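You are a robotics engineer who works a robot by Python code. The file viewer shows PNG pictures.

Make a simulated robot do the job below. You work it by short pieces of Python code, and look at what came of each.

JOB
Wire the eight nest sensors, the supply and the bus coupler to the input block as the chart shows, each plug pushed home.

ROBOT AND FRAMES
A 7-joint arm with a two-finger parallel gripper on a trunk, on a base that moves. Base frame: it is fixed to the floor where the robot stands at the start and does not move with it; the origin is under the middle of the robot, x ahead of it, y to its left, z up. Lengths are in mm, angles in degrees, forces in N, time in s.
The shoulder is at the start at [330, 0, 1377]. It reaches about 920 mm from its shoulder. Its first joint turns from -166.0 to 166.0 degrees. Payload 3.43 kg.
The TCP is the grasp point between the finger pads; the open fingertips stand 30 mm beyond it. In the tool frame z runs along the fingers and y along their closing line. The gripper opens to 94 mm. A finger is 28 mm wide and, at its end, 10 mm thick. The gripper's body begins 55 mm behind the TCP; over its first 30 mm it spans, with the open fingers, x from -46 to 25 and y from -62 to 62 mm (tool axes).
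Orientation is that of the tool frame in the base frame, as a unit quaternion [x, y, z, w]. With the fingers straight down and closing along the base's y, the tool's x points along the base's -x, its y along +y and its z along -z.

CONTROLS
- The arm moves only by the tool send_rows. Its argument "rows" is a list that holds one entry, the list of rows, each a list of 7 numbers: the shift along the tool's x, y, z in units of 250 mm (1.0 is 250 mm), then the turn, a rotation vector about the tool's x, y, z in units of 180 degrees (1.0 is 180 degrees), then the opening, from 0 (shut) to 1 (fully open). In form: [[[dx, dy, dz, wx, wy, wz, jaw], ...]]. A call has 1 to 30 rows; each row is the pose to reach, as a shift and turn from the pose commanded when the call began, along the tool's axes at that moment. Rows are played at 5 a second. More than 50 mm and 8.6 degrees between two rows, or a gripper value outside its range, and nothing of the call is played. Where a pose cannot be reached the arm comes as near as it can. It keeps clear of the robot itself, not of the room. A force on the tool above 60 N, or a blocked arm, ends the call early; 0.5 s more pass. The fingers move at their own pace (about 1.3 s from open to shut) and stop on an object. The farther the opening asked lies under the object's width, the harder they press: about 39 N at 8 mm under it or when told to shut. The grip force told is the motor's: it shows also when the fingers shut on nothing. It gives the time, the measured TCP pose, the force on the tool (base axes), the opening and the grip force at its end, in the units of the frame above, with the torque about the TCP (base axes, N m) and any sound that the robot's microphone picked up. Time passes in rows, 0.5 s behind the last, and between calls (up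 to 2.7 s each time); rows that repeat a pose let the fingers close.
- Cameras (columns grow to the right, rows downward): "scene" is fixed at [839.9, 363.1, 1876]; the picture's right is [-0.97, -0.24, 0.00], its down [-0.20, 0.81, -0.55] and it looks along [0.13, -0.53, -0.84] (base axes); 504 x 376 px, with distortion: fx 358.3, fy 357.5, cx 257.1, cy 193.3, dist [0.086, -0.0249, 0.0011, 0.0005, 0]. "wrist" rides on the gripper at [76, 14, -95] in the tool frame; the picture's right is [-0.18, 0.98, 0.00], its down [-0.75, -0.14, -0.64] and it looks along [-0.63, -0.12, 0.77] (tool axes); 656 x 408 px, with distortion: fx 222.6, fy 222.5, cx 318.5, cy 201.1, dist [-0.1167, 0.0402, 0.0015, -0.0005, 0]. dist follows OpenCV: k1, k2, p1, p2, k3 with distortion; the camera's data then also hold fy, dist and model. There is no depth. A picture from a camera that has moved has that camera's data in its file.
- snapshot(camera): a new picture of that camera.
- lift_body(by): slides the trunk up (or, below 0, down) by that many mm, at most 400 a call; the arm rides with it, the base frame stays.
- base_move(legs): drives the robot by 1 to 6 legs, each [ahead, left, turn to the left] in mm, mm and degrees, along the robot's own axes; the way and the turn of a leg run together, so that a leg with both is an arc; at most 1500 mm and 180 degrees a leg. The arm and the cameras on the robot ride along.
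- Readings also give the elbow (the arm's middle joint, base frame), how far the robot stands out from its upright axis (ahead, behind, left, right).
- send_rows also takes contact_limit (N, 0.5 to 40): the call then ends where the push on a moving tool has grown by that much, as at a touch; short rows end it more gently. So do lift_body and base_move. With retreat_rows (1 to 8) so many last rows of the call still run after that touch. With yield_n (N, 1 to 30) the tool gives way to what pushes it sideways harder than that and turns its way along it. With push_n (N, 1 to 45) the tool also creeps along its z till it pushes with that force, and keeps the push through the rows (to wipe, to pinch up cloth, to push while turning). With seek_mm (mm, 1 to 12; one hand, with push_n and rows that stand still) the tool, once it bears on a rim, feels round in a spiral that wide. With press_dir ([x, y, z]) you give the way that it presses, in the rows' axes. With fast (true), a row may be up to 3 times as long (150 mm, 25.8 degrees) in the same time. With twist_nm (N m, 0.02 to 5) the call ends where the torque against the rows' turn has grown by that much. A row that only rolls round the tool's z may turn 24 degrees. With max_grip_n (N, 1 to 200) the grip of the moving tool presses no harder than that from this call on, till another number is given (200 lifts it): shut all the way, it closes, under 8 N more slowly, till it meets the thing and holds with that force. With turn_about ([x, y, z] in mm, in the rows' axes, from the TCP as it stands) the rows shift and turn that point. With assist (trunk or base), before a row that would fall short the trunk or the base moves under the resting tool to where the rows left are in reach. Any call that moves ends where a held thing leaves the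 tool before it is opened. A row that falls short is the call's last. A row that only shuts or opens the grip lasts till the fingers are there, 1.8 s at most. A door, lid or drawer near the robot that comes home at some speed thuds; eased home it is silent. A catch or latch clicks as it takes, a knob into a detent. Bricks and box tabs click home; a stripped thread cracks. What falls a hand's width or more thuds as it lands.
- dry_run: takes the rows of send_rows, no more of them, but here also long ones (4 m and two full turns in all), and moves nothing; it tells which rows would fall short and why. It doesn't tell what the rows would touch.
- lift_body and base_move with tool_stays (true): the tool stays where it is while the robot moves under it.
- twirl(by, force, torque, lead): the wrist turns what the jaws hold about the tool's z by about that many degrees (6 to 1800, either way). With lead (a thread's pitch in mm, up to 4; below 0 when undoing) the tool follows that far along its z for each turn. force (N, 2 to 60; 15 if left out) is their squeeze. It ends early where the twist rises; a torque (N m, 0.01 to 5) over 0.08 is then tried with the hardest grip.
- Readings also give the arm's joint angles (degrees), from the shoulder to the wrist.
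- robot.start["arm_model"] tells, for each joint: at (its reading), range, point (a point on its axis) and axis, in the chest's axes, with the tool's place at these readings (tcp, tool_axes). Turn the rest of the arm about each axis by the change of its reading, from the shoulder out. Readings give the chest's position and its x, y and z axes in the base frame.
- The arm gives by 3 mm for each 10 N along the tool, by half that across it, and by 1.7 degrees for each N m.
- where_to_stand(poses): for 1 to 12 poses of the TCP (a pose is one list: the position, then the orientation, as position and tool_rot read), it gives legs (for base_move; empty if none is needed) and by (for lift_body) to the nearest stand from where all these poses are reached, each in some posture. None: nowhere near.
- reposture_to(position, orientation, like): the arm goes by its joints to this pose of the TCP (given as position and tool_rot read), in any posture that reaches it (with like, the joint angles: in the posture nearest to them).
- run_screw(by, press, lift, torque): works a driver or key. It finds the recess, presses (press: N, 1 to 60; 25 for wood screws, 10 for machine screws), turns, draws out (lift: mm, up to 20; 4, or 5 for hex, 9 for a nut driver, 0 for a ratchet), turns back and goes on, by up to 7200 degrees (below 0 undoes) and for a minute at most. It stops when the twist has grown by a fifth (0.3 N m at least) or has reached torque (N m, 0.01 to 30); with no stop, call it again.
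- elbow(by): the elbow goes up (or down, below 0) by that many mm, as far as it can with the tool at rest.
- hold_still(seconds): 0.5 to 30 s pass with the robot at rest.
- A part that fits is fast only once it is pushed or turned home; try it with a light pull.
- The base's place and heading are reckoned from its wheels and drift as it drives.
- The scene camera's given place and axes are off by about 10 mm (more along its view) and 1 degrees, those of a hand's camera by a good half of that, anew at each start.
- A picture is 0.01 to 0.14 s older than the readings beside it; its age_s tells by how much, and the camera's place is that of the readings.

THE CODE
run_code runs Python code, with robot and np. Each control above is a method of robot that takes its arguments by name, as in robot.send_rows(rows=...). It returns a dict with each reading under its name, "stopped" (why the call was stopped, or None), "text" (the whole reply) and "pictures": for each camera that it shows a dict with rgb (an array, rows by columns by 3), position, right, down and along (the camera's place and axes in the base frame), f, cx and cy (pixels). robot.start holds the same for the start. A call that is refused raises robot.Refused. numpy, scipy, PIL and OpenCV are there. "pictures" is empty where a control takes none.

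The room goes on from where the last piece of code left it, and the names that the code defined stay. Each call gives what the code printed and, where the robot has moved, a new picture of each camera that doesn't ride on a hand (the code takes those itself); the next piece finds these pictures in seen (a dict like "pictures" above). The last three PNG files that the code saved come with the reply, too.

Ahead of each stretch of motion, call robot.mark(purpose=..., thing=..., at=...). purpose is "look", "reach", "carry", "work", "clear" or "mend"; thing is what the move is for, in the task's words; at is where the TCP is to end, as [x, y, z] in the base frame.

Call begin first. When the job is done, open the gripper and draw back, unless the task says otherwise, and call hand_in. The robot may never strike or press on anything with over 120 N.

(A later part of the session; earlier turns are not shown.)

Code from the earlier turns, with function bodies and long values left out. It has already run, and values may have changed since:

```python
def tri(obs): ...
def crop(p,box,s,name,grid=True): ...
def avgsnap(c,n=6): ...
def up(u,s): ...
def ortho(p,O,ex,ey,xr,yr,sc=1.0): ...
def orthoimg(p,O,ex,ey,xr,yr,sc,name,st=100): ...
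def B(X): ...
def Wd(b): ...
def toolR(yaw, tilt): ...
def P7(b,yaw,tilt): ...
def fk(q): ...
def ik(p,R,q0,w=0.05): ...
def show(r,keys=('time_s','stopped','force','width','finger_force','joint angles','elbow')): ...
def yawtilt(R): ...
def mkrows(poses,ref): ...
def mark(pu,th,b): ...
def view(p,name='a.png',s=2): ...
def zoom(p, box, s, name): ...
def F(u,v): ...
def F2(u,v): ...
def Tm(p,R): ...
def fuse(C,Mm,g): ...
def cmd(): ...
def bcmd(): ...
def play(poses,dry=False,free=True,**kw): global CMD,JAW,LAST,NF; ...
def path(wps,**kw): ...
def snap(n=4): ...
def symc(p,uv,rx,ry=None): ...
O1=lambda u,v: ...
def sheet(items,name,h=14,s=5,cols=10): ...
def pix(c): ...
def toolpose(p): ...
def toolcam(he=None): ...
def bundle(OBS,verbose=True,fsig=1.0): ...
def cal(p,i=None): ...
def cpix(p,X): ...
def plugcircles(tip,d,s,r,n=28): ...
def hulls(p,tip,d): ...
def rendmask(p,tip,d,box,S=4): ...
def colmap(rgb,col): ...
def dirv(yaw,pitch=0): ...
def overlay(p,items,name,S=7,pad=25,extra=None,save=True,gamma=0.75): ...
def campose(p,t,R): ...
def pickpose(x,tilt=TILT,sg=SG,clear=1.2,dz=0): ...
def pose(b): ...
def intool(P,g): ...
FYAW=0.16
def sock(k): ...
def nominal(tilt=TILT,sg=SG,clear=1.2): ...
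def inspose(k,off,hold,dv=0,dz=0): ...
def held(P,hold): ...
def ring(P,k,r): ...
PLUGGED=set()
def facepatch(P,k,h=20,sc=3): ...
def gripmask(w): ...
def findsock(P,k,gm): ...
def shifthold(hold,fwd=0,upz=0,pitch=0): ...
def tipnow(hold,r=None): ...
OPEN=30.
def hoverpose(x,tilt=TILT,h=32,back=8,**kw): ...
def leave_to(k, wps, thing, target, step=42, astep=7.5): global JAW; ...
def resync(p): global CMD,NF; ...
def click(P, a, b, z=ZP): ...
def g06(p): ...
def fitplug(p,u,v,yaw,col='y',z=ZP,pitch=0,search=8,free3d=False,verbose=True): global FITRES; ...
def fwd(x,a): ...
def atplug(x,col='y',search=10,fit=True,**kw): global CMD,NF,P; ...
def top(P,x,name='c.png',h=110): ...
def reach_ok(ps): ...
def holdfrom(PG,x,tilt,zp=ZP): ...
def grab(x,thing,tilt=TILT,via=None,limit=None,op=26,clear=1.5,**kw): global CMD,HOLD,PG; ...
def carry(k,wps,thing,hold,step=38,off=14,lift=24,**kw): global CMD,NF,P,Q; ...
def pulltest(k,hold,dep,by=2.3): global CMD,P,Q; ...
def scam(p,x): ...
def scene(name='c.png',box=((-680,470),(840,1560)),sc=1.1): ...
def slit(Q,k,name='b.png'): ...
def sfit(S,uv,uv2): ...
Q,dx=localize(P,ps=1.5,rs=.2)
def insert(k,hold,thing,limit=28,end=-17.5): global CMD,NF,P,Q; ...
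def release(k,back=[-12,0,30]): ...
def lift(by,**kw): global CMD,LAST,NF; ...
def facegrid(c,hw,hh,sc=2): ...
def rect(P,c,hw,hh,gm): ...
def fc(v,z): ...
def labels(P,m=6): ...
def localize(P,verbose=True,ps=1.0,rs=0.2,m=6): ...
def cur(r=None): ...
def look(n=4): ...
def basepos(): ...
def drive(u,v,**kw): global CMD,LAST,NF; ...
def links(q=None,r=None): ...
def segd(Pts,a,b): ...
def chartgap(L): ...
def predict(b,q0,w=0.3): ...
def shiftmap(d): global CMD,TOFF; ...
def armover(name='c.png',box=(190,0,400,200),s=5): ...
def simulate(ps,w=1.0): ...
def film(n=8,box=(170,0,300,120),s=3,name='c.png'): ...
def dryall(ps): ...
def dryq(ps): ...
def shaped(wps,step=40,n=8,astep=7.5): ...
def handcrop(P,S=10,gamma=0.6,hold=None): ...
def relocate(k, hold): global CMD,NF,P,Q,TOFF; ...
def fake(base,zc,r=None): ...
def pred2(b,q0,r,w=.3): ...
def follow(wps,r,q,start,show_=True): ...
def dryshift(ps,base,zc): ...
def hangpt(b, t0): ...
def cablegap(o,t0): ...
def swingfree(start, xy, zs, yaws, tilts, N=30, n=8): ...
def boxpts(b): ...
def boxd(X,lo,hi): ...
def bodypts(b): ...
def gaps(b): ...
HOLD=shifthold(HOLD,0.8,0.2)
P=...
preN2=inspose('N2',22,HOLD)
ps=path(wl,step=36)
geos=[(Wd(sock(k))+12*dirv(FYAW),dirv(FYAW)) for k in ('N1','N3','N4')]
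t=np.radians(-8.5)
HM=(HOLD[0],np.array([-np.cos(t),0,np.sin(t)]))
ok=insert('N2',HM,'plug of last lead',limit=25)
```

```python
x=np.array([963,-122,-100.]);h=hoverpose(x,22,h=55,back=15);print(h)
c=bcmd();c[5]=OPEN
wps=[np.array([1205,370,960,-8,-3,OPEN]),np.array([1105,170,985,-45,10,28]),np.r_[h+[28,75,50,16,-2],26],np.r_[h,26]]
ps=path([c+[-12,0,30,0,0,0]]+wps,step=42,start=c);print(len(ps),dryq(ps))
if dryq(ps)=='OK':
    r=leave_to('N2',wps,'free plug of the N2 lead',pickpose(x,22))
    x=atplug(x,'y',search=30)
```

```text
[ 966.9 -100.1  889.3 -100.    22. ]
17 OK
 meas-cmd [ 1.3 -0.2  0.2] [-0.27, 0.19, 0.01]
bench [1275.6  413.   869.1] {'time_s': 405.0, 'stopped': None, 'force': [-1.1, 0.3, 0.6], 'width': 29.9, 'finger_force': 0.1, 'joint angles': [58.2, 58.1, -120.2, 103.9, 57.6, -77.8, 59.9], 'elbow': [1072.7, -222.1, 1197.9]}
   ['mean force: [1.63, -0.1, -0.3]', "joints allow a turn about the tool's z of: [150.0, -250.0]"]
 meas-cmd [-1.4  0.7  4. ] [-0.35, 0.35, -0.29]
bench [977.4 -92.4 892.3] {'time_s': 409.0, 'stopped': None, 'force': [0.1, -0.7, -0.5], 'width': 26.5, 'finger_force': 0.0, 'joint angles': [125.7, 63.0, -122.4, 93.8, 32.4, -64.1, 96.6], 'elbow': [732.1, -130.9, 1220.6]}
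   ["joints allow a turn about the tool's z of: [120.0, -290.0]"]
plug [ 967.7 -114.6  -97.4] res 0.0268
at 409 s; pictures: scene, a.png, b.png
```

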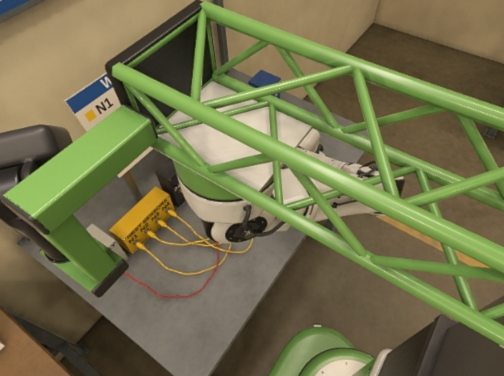

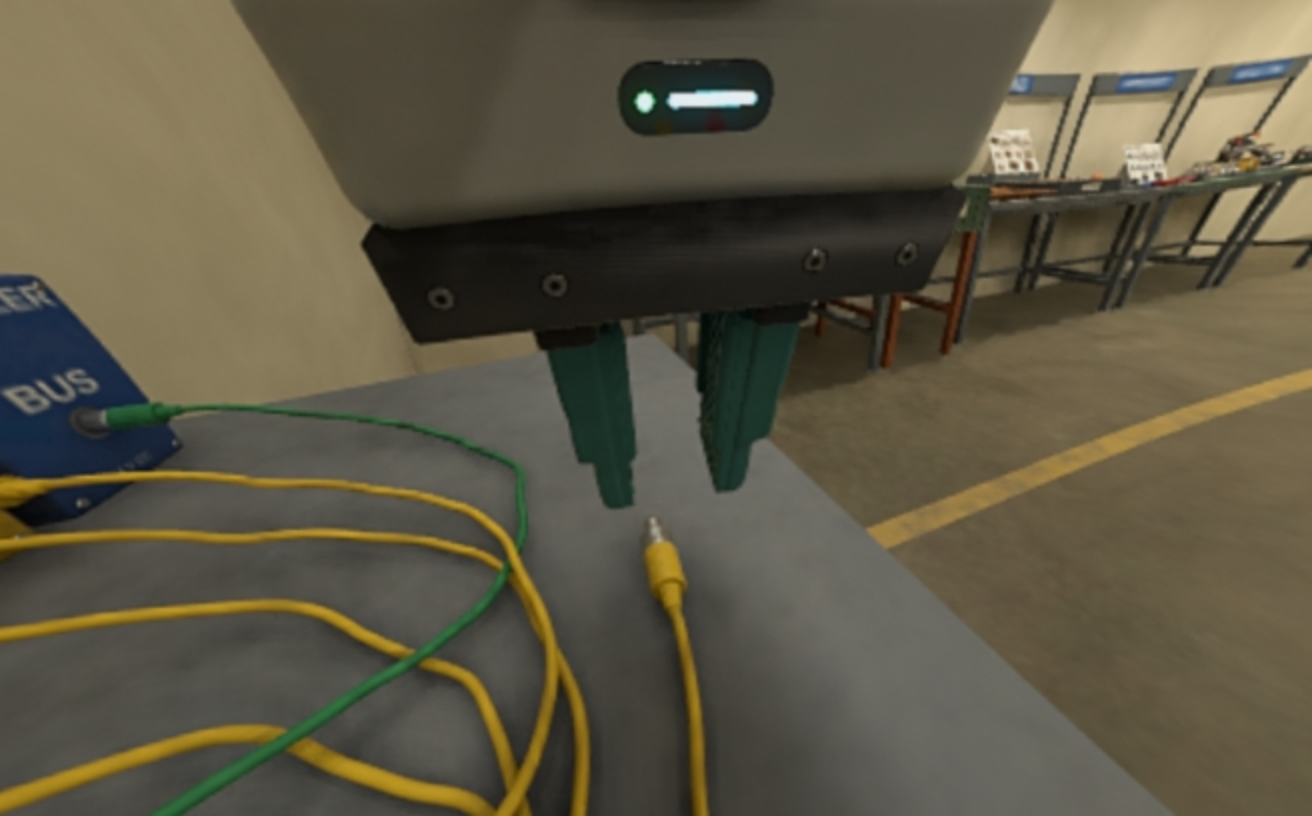

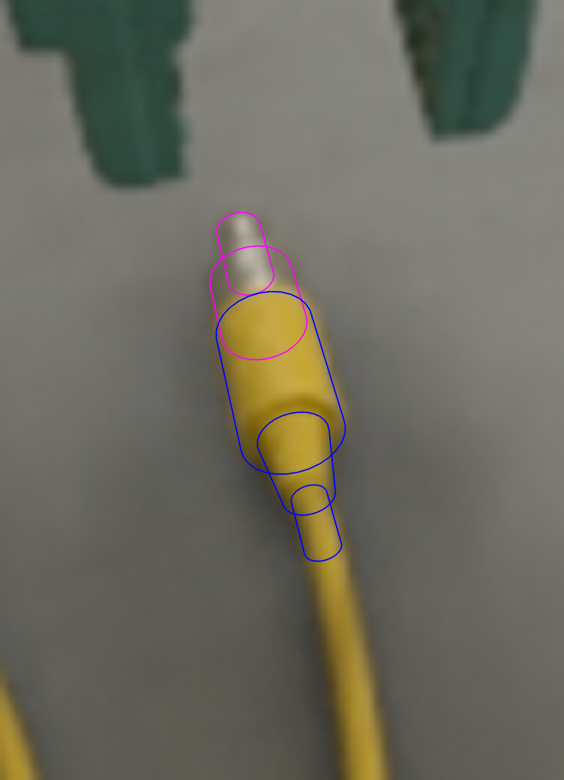

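```python
ok=grab(x,'free plug of the N2 lead',tilt=22,limit=10);print(ok)
if ok:
    wps=[np.array([995,-120,905,-86,22,0]),np.array([1065,-95,968,-54,22,0]),np.array([1135,10,988,-20,22,0]),np.array([1178,72,958,-3,22,0])]
    ok=carry('X3',wps,'free plug of the N2 lead',HOLD)
```

```text
meas-cmd [ 0.1 -0.6  3.1] [-0.15, -0.06, 0.12]
bench [ 980.7 -101.2  836.7] {'time_s': 412.8, 'stopped': None, 'force': [0.3, 0.3, -0.1], 'width': 13.5, 'finger_force': 38.8, 'joint angles': [121.9, 58.4, -124.0, 82.1, 30.7, -55.4, 93.7], 'elbow': [757.6, -141.0, 1197.8]}
   ["joints allow a turn about the tool's z of: [120.0, -290.0]"]
hold vs nominal: fwd 0.0 up -2.2 tilt 22.1
True
 meas-cmd [-0.8  1.9  1.1] [0.01, -0.13, -0.03]
bench [1240.9   85.4  934.5] {'time_s': 416.6, 'stopped': None, 'force': [0.0, -0.2, 0.3], 'width': 13.4, 'finger_force': 39.6, 'joint angles': [97.7, 77.0, -129.8, 105.9, 48.9, -37.5, 31.8], 'elbow': [835.7, -255.7, 1303.1]}
   ["joints allow a turn about the tool's z of: [190.0, -230.0]"]
 located by ['N4', 'I24', 'X1', 'X5', 'IBUS', 'N5', 'N6', 'tR1'] [] fix [0.23, 0.09, -0.66, -0.04, -0.0, 0.0] rms px 0.09
tip-socket [-14.6   2.1   1. ] force [ 0.1 -0.2  0.3]
at 417 s; pictures: scene, a.png, b.png
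```

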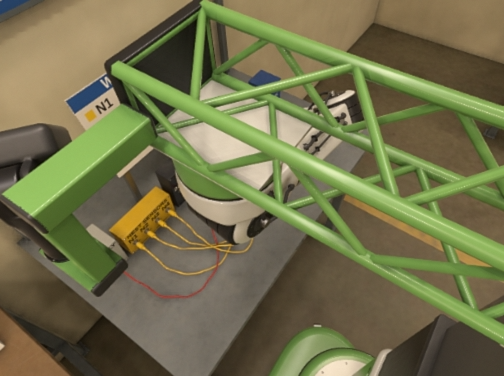

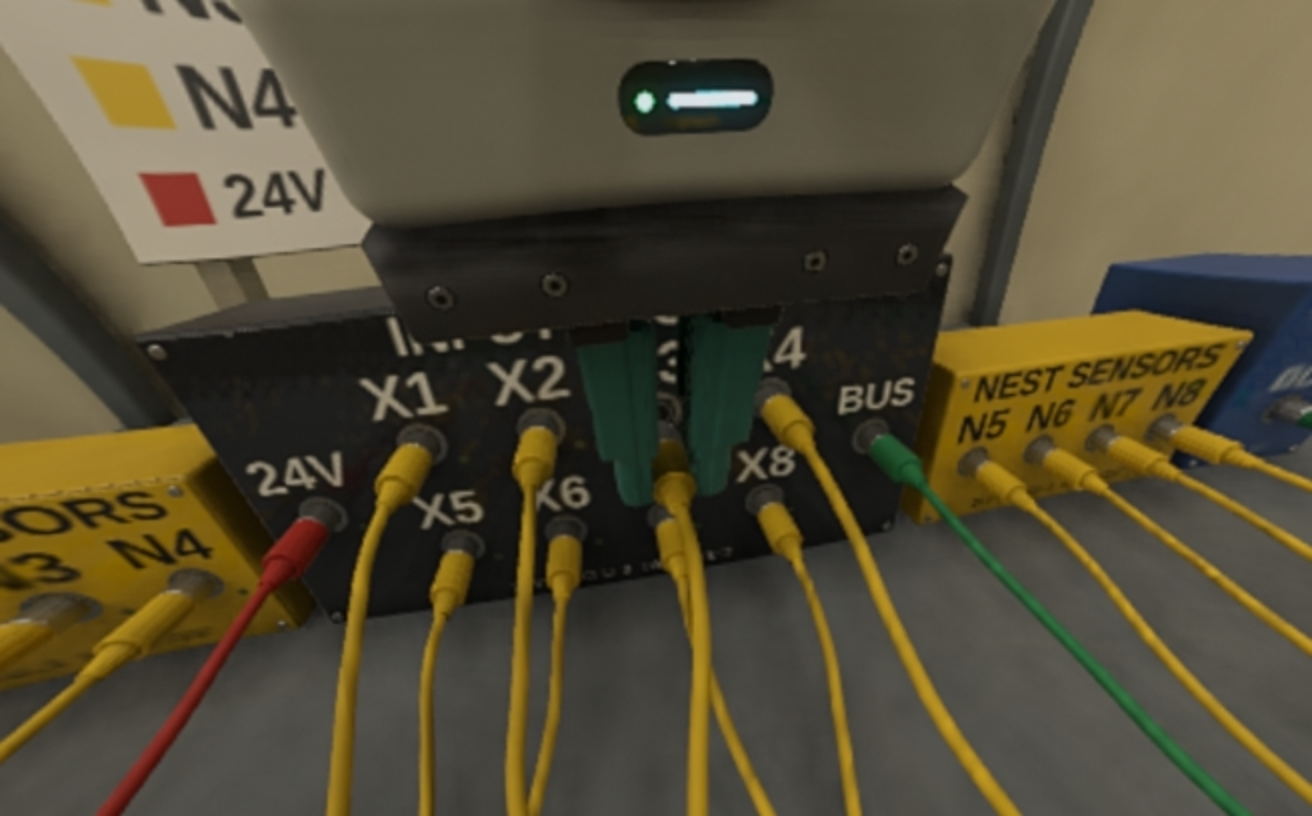

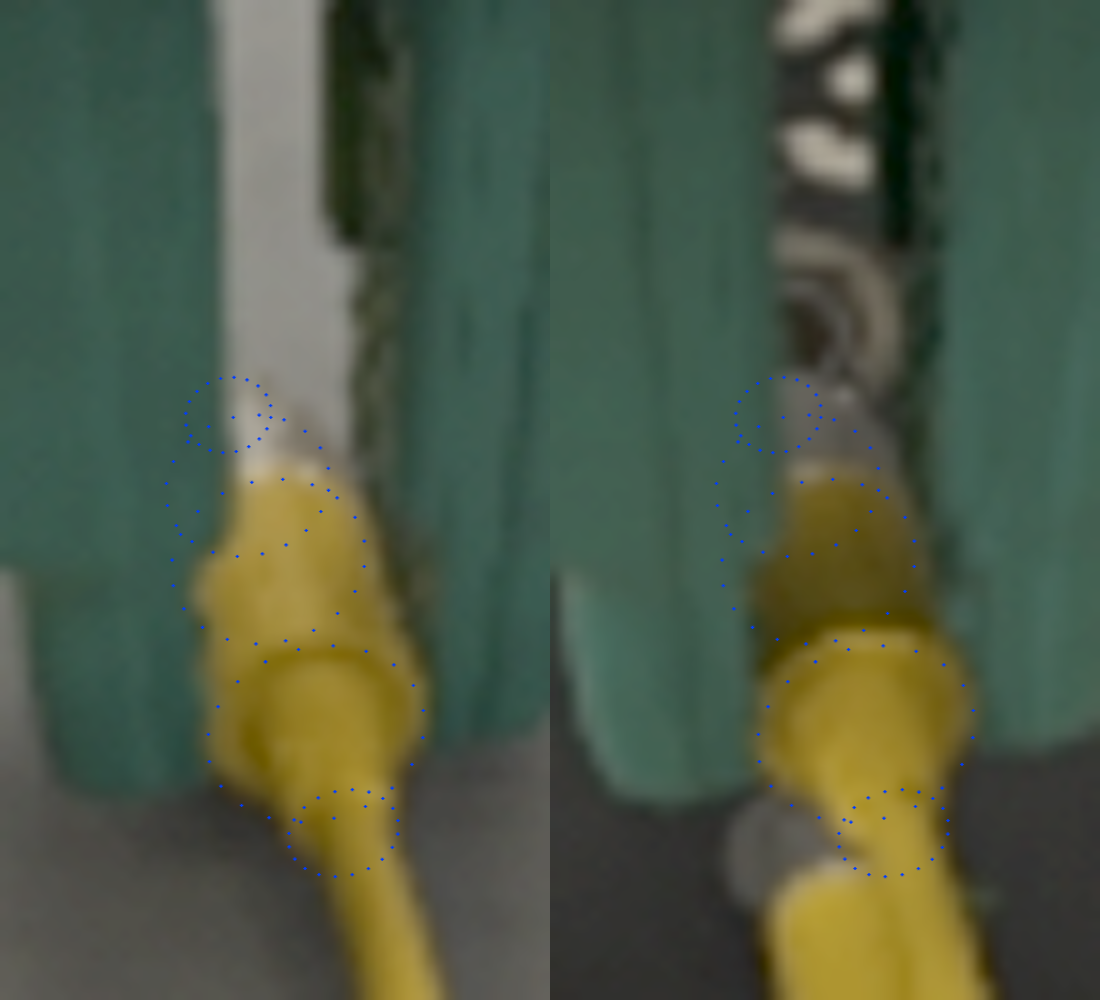

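```python
HOLD=shifthold(HOLD,0.5,0.8)
ok=insert('X3',HOLD,'free plug of the N2 lead')
print(ok,bcmd(),links())
```

```text
meas-cmd [-0.5 -0.9  0. ] [0.01, 0.01, 0.45]
bench [1249.7   82.5  932.6] {'time_s': 417.4, 'stopped': None, 'force': [-0.2, 0.0, -1.3], 'width': 13.4, 'finger_force': 39.3, 'joint angles': [96.2, 77.1, -129.6, 104.2, 50.4, -36.8, 30.7], 'elbow': [845.6, -259.4, 1302.6]}
   ["joints allow a turn about the tool's z of: [190.0, -230.0]"]
 located by ['N4', 'I24', 'X1', 'X5', 'IBUS', 'N5', 'N6', 'tR1'] [] fix [-0.23, -0.52, 0.04, -0.06, -0.01, -0.05] rms px 0.08
near [-5.9 -0.8 -0.1]
 meas-cmd [-3.5  0.1  0.5] [0.1, 0.71, -0.1]
bench [1269.2   83.4  933.1] {'time_s': 419.0, 'stopped': None, 'force': [-13.7, 8.9, 4.6], 'width': 13.4, 'finger_force': 39.6, 'joint angles': [93.1, 76.8, -128.2, 101.9, 52.9, -37.9, 30.7], 'elbow': [864.1, -267.4, 1302.0]}
   ["joints allow a turn about the tool's z of: [190.0, -230.0]", 'heard: snap']
pushed: snap True force [-16.    3.2   4.6] tip [11.9  0.  -0.1] 9
 meas-cmd [4.  0.2 0.2] [0.08, 0.11, -0.01]
bench [1268.9   83.5  932.7] {'time_s': 419.6, 'stopped': None, 'force': [1.1, 0.5, -1.4], 'width': 13.2, 'finger_force': 38.7, 'joint angles': [93.9, 76.4, -128.1, 102.2, 51.6, -37.6, 30.9], 'elbow': [860.3, -264.6, 1300.1]}
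   ["joints allow a turn about the tool's z of: [190.0, -230.0]"]
 meas-cmd [5.1 0.1 0.1] [-0.01, -0.02, -0.03]
bench [1268.8   83.4  932.6] {'time_s': 419.9, 'stopped': None, 'force': [5.0, -2.4, -2.7], 'width': 13.2, 'finger_force': 38.9, 'joint angles': [94.0, 76.4, -128.2, 102.3, 51.6, -37.5, 30.9], 'elbow': [859.5, -262.7, 1299.5]}
   ["joints allow a turn about the tool's z of: [190.0, -230.0]"]
pulled: force [ 5.5 -0.4 -2.7] tip [12.   0.1 -0.1]
True [1250.3   78.5  933.5    0.2   22.1    0. ] {'elbow': array([ 884. ,   66.1, 1301.7]), 'fore': array([ 971.1,   64.3, 1231.7]), 'side': array([1146.3,  134.2, 1111.5]), 'wrist': array([1177.1,   78.7, 1124. ]), 'cap': array([1129.7,  164.2, 1104.7]), 'cap2': array([1193.7,   48.7, 1130.8]), 'tcp': array([1254.5,   78.7,  934.2])}
at 420 s; pictures: scene
```

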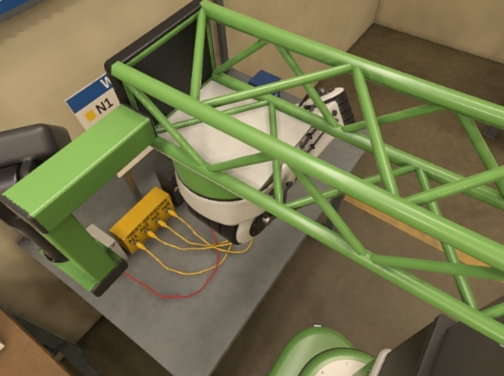

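```python
c=bcmd();c[5]=OPEN
wps=[np.array([1185,82,1005,0,27,50]),np.array([1075,95,1045,0,37,94])]
ps=path([c+[-12,0,30,0,0,0]]+wps,step=36,start=c);print(dryq(ps))
if dryq(ps)=='OK':
    mark('clear','plug in X3',wps[-1]);play([pose(c)],free=False);PLUGGED.add('X3')
    r=play(path([c+[-12,0,30,0,0,0]]+wps,step=36))
    P=look(5);Q,dx=localize(P,ps=2,rs=.3);view(P);print(sorted(PLUGGED),len(PLUGGED))
```

```text
OK
 meas-cmd [ 3.2 -0.3 -0.2] [-0.01, 0.1, -0.14]
bench [1266.8   83.   932.3] {'time_s': 421.3, 'stopped': None, 'force': [0.5, -0.6, 0.5], 'width': 30.3, 'finger_force': 0.0, 'joint angles': [93.9, 76.4, -128.1, 102.1, 51.7, -37.5, 30.8], 'elbow': [859.5, -262.7, 1299.5]}
   ['mean force: [0.48, 0.3, -0.27]', "joints allow a turn about the tool's z of: [190.0, -230.0]"]
 meas-cmd [ 0.7  2.2 -1. ] [0.23, -0.17, -0.08]
bench [1089.2  103.3 1043. ] {'time_s': 423.4, 'stopped': None, 'force': [-1.0, 0.0, -0.4], 'width': 93.5, 'finger_force': 0.0, 'joint angles': [132.7, 86.5, -133.1, 133.2, 38.9, -27.2, 24.3], 'elbow': [664.9, -116.3, 1362.1]}
   ["joints allow a turn about the tool's z of: [220.0, -260.0]"]
['CBUS', 'I24', 'IBUS', 'N1', 'N2', 'N3', 'N4', 'N5', 'N6', 'N7', 'N8', 'S24', 'X1', 'X2', 'X3', 'X4', 'X5', 'X6', 'X7', 'X8'] 20
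at 423 s; pictures: scene, a.png
```

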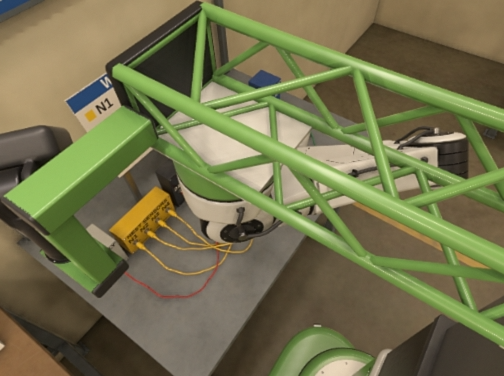

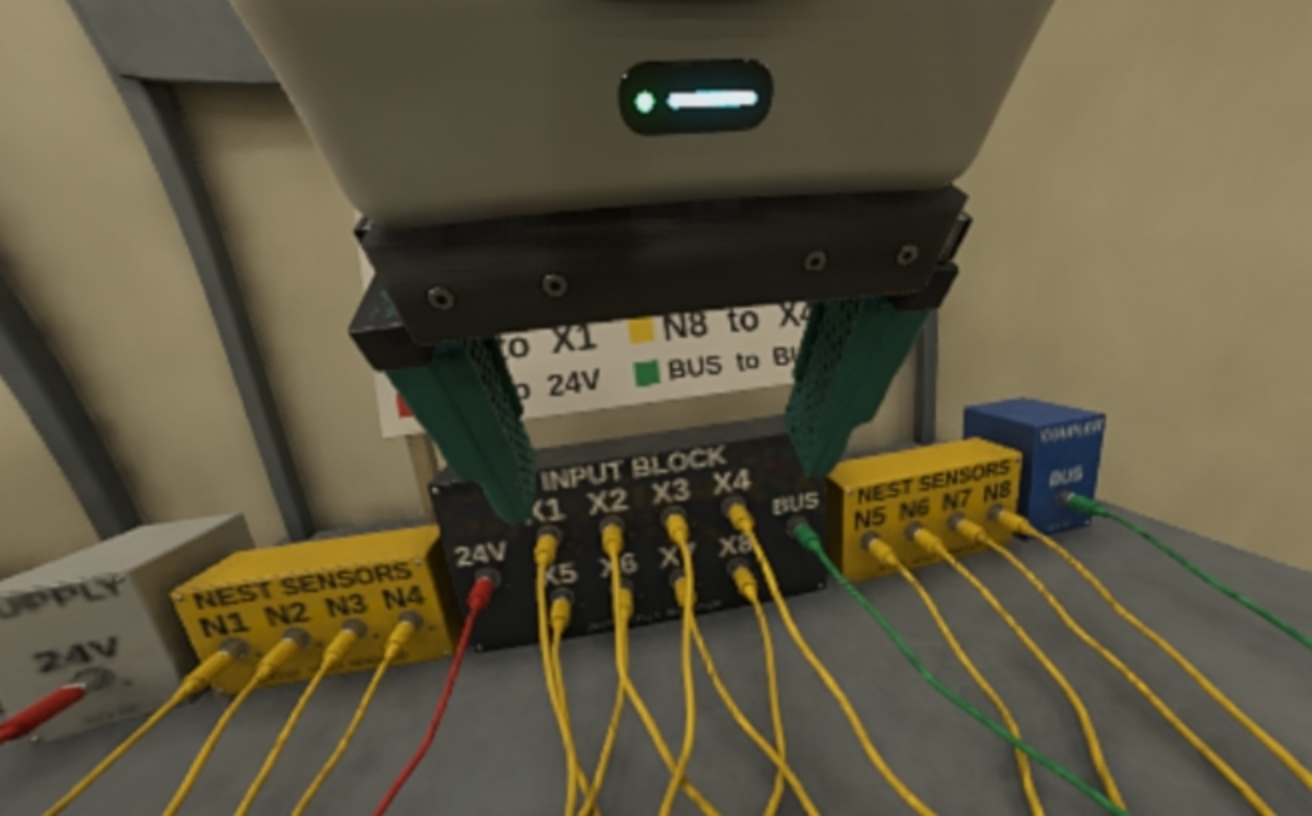

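```python
g=lambda ks:[(Wd(sock(k))+12*dirv(FYAW),dirv(FYAW)) for k in ks]
overlay(Q,g(['S24','N1','N2','N3','N4']),'a.png',pad=8,S=6)
overlay(Q,g(['I24','X1','X2','X3','X4','X5','X6','X7','X8','IBUS']),'b.png',pad=8,S=7)
overlay(Q,g(['IBUS','N5','N6','N7','N8','CBUS']),'c.png',pad=8,S=8)
```

```text
at 423 s; pictures: a.png, b.png, c.png
```

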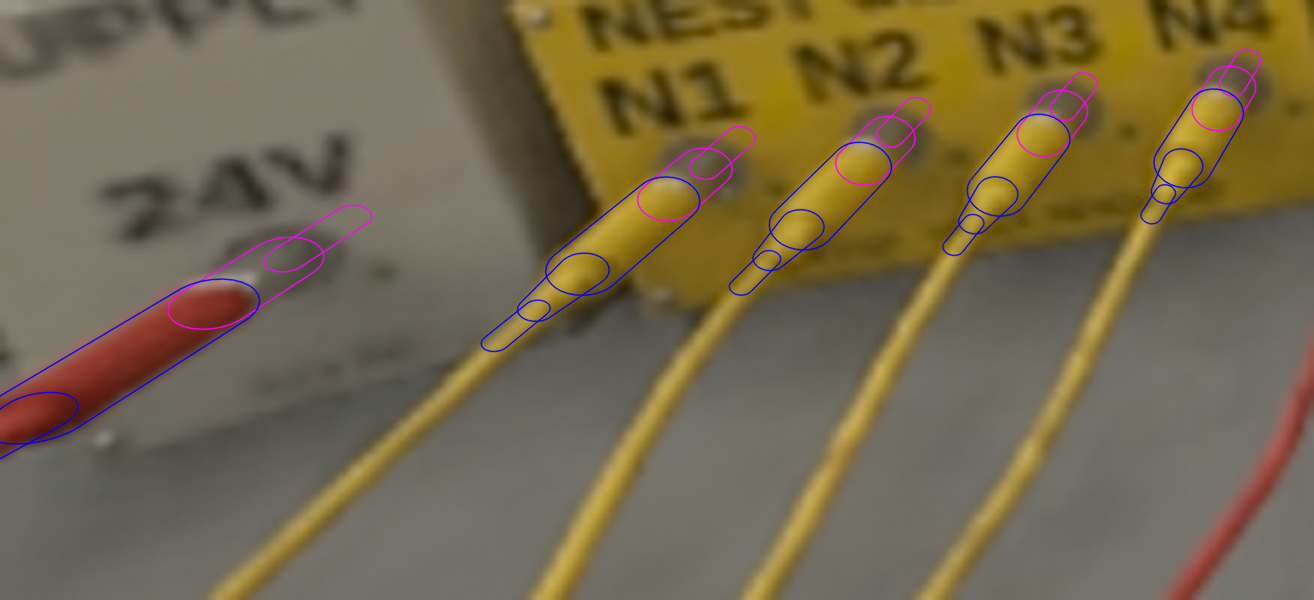

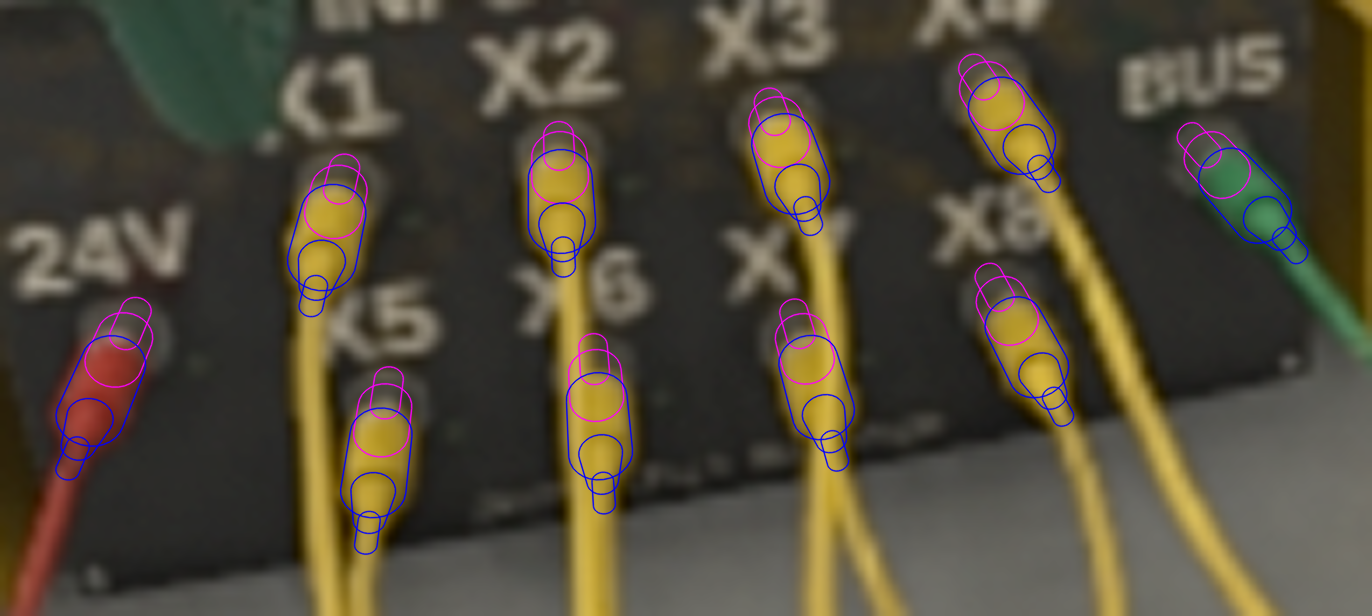

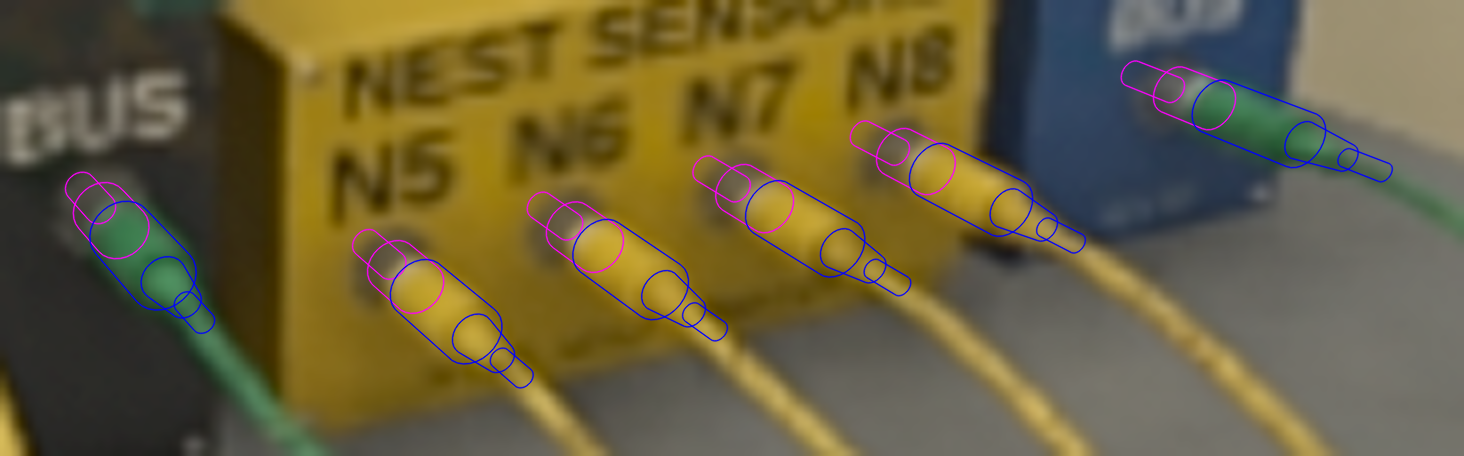

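Request:
hand_in()

```text
Handed in.
```

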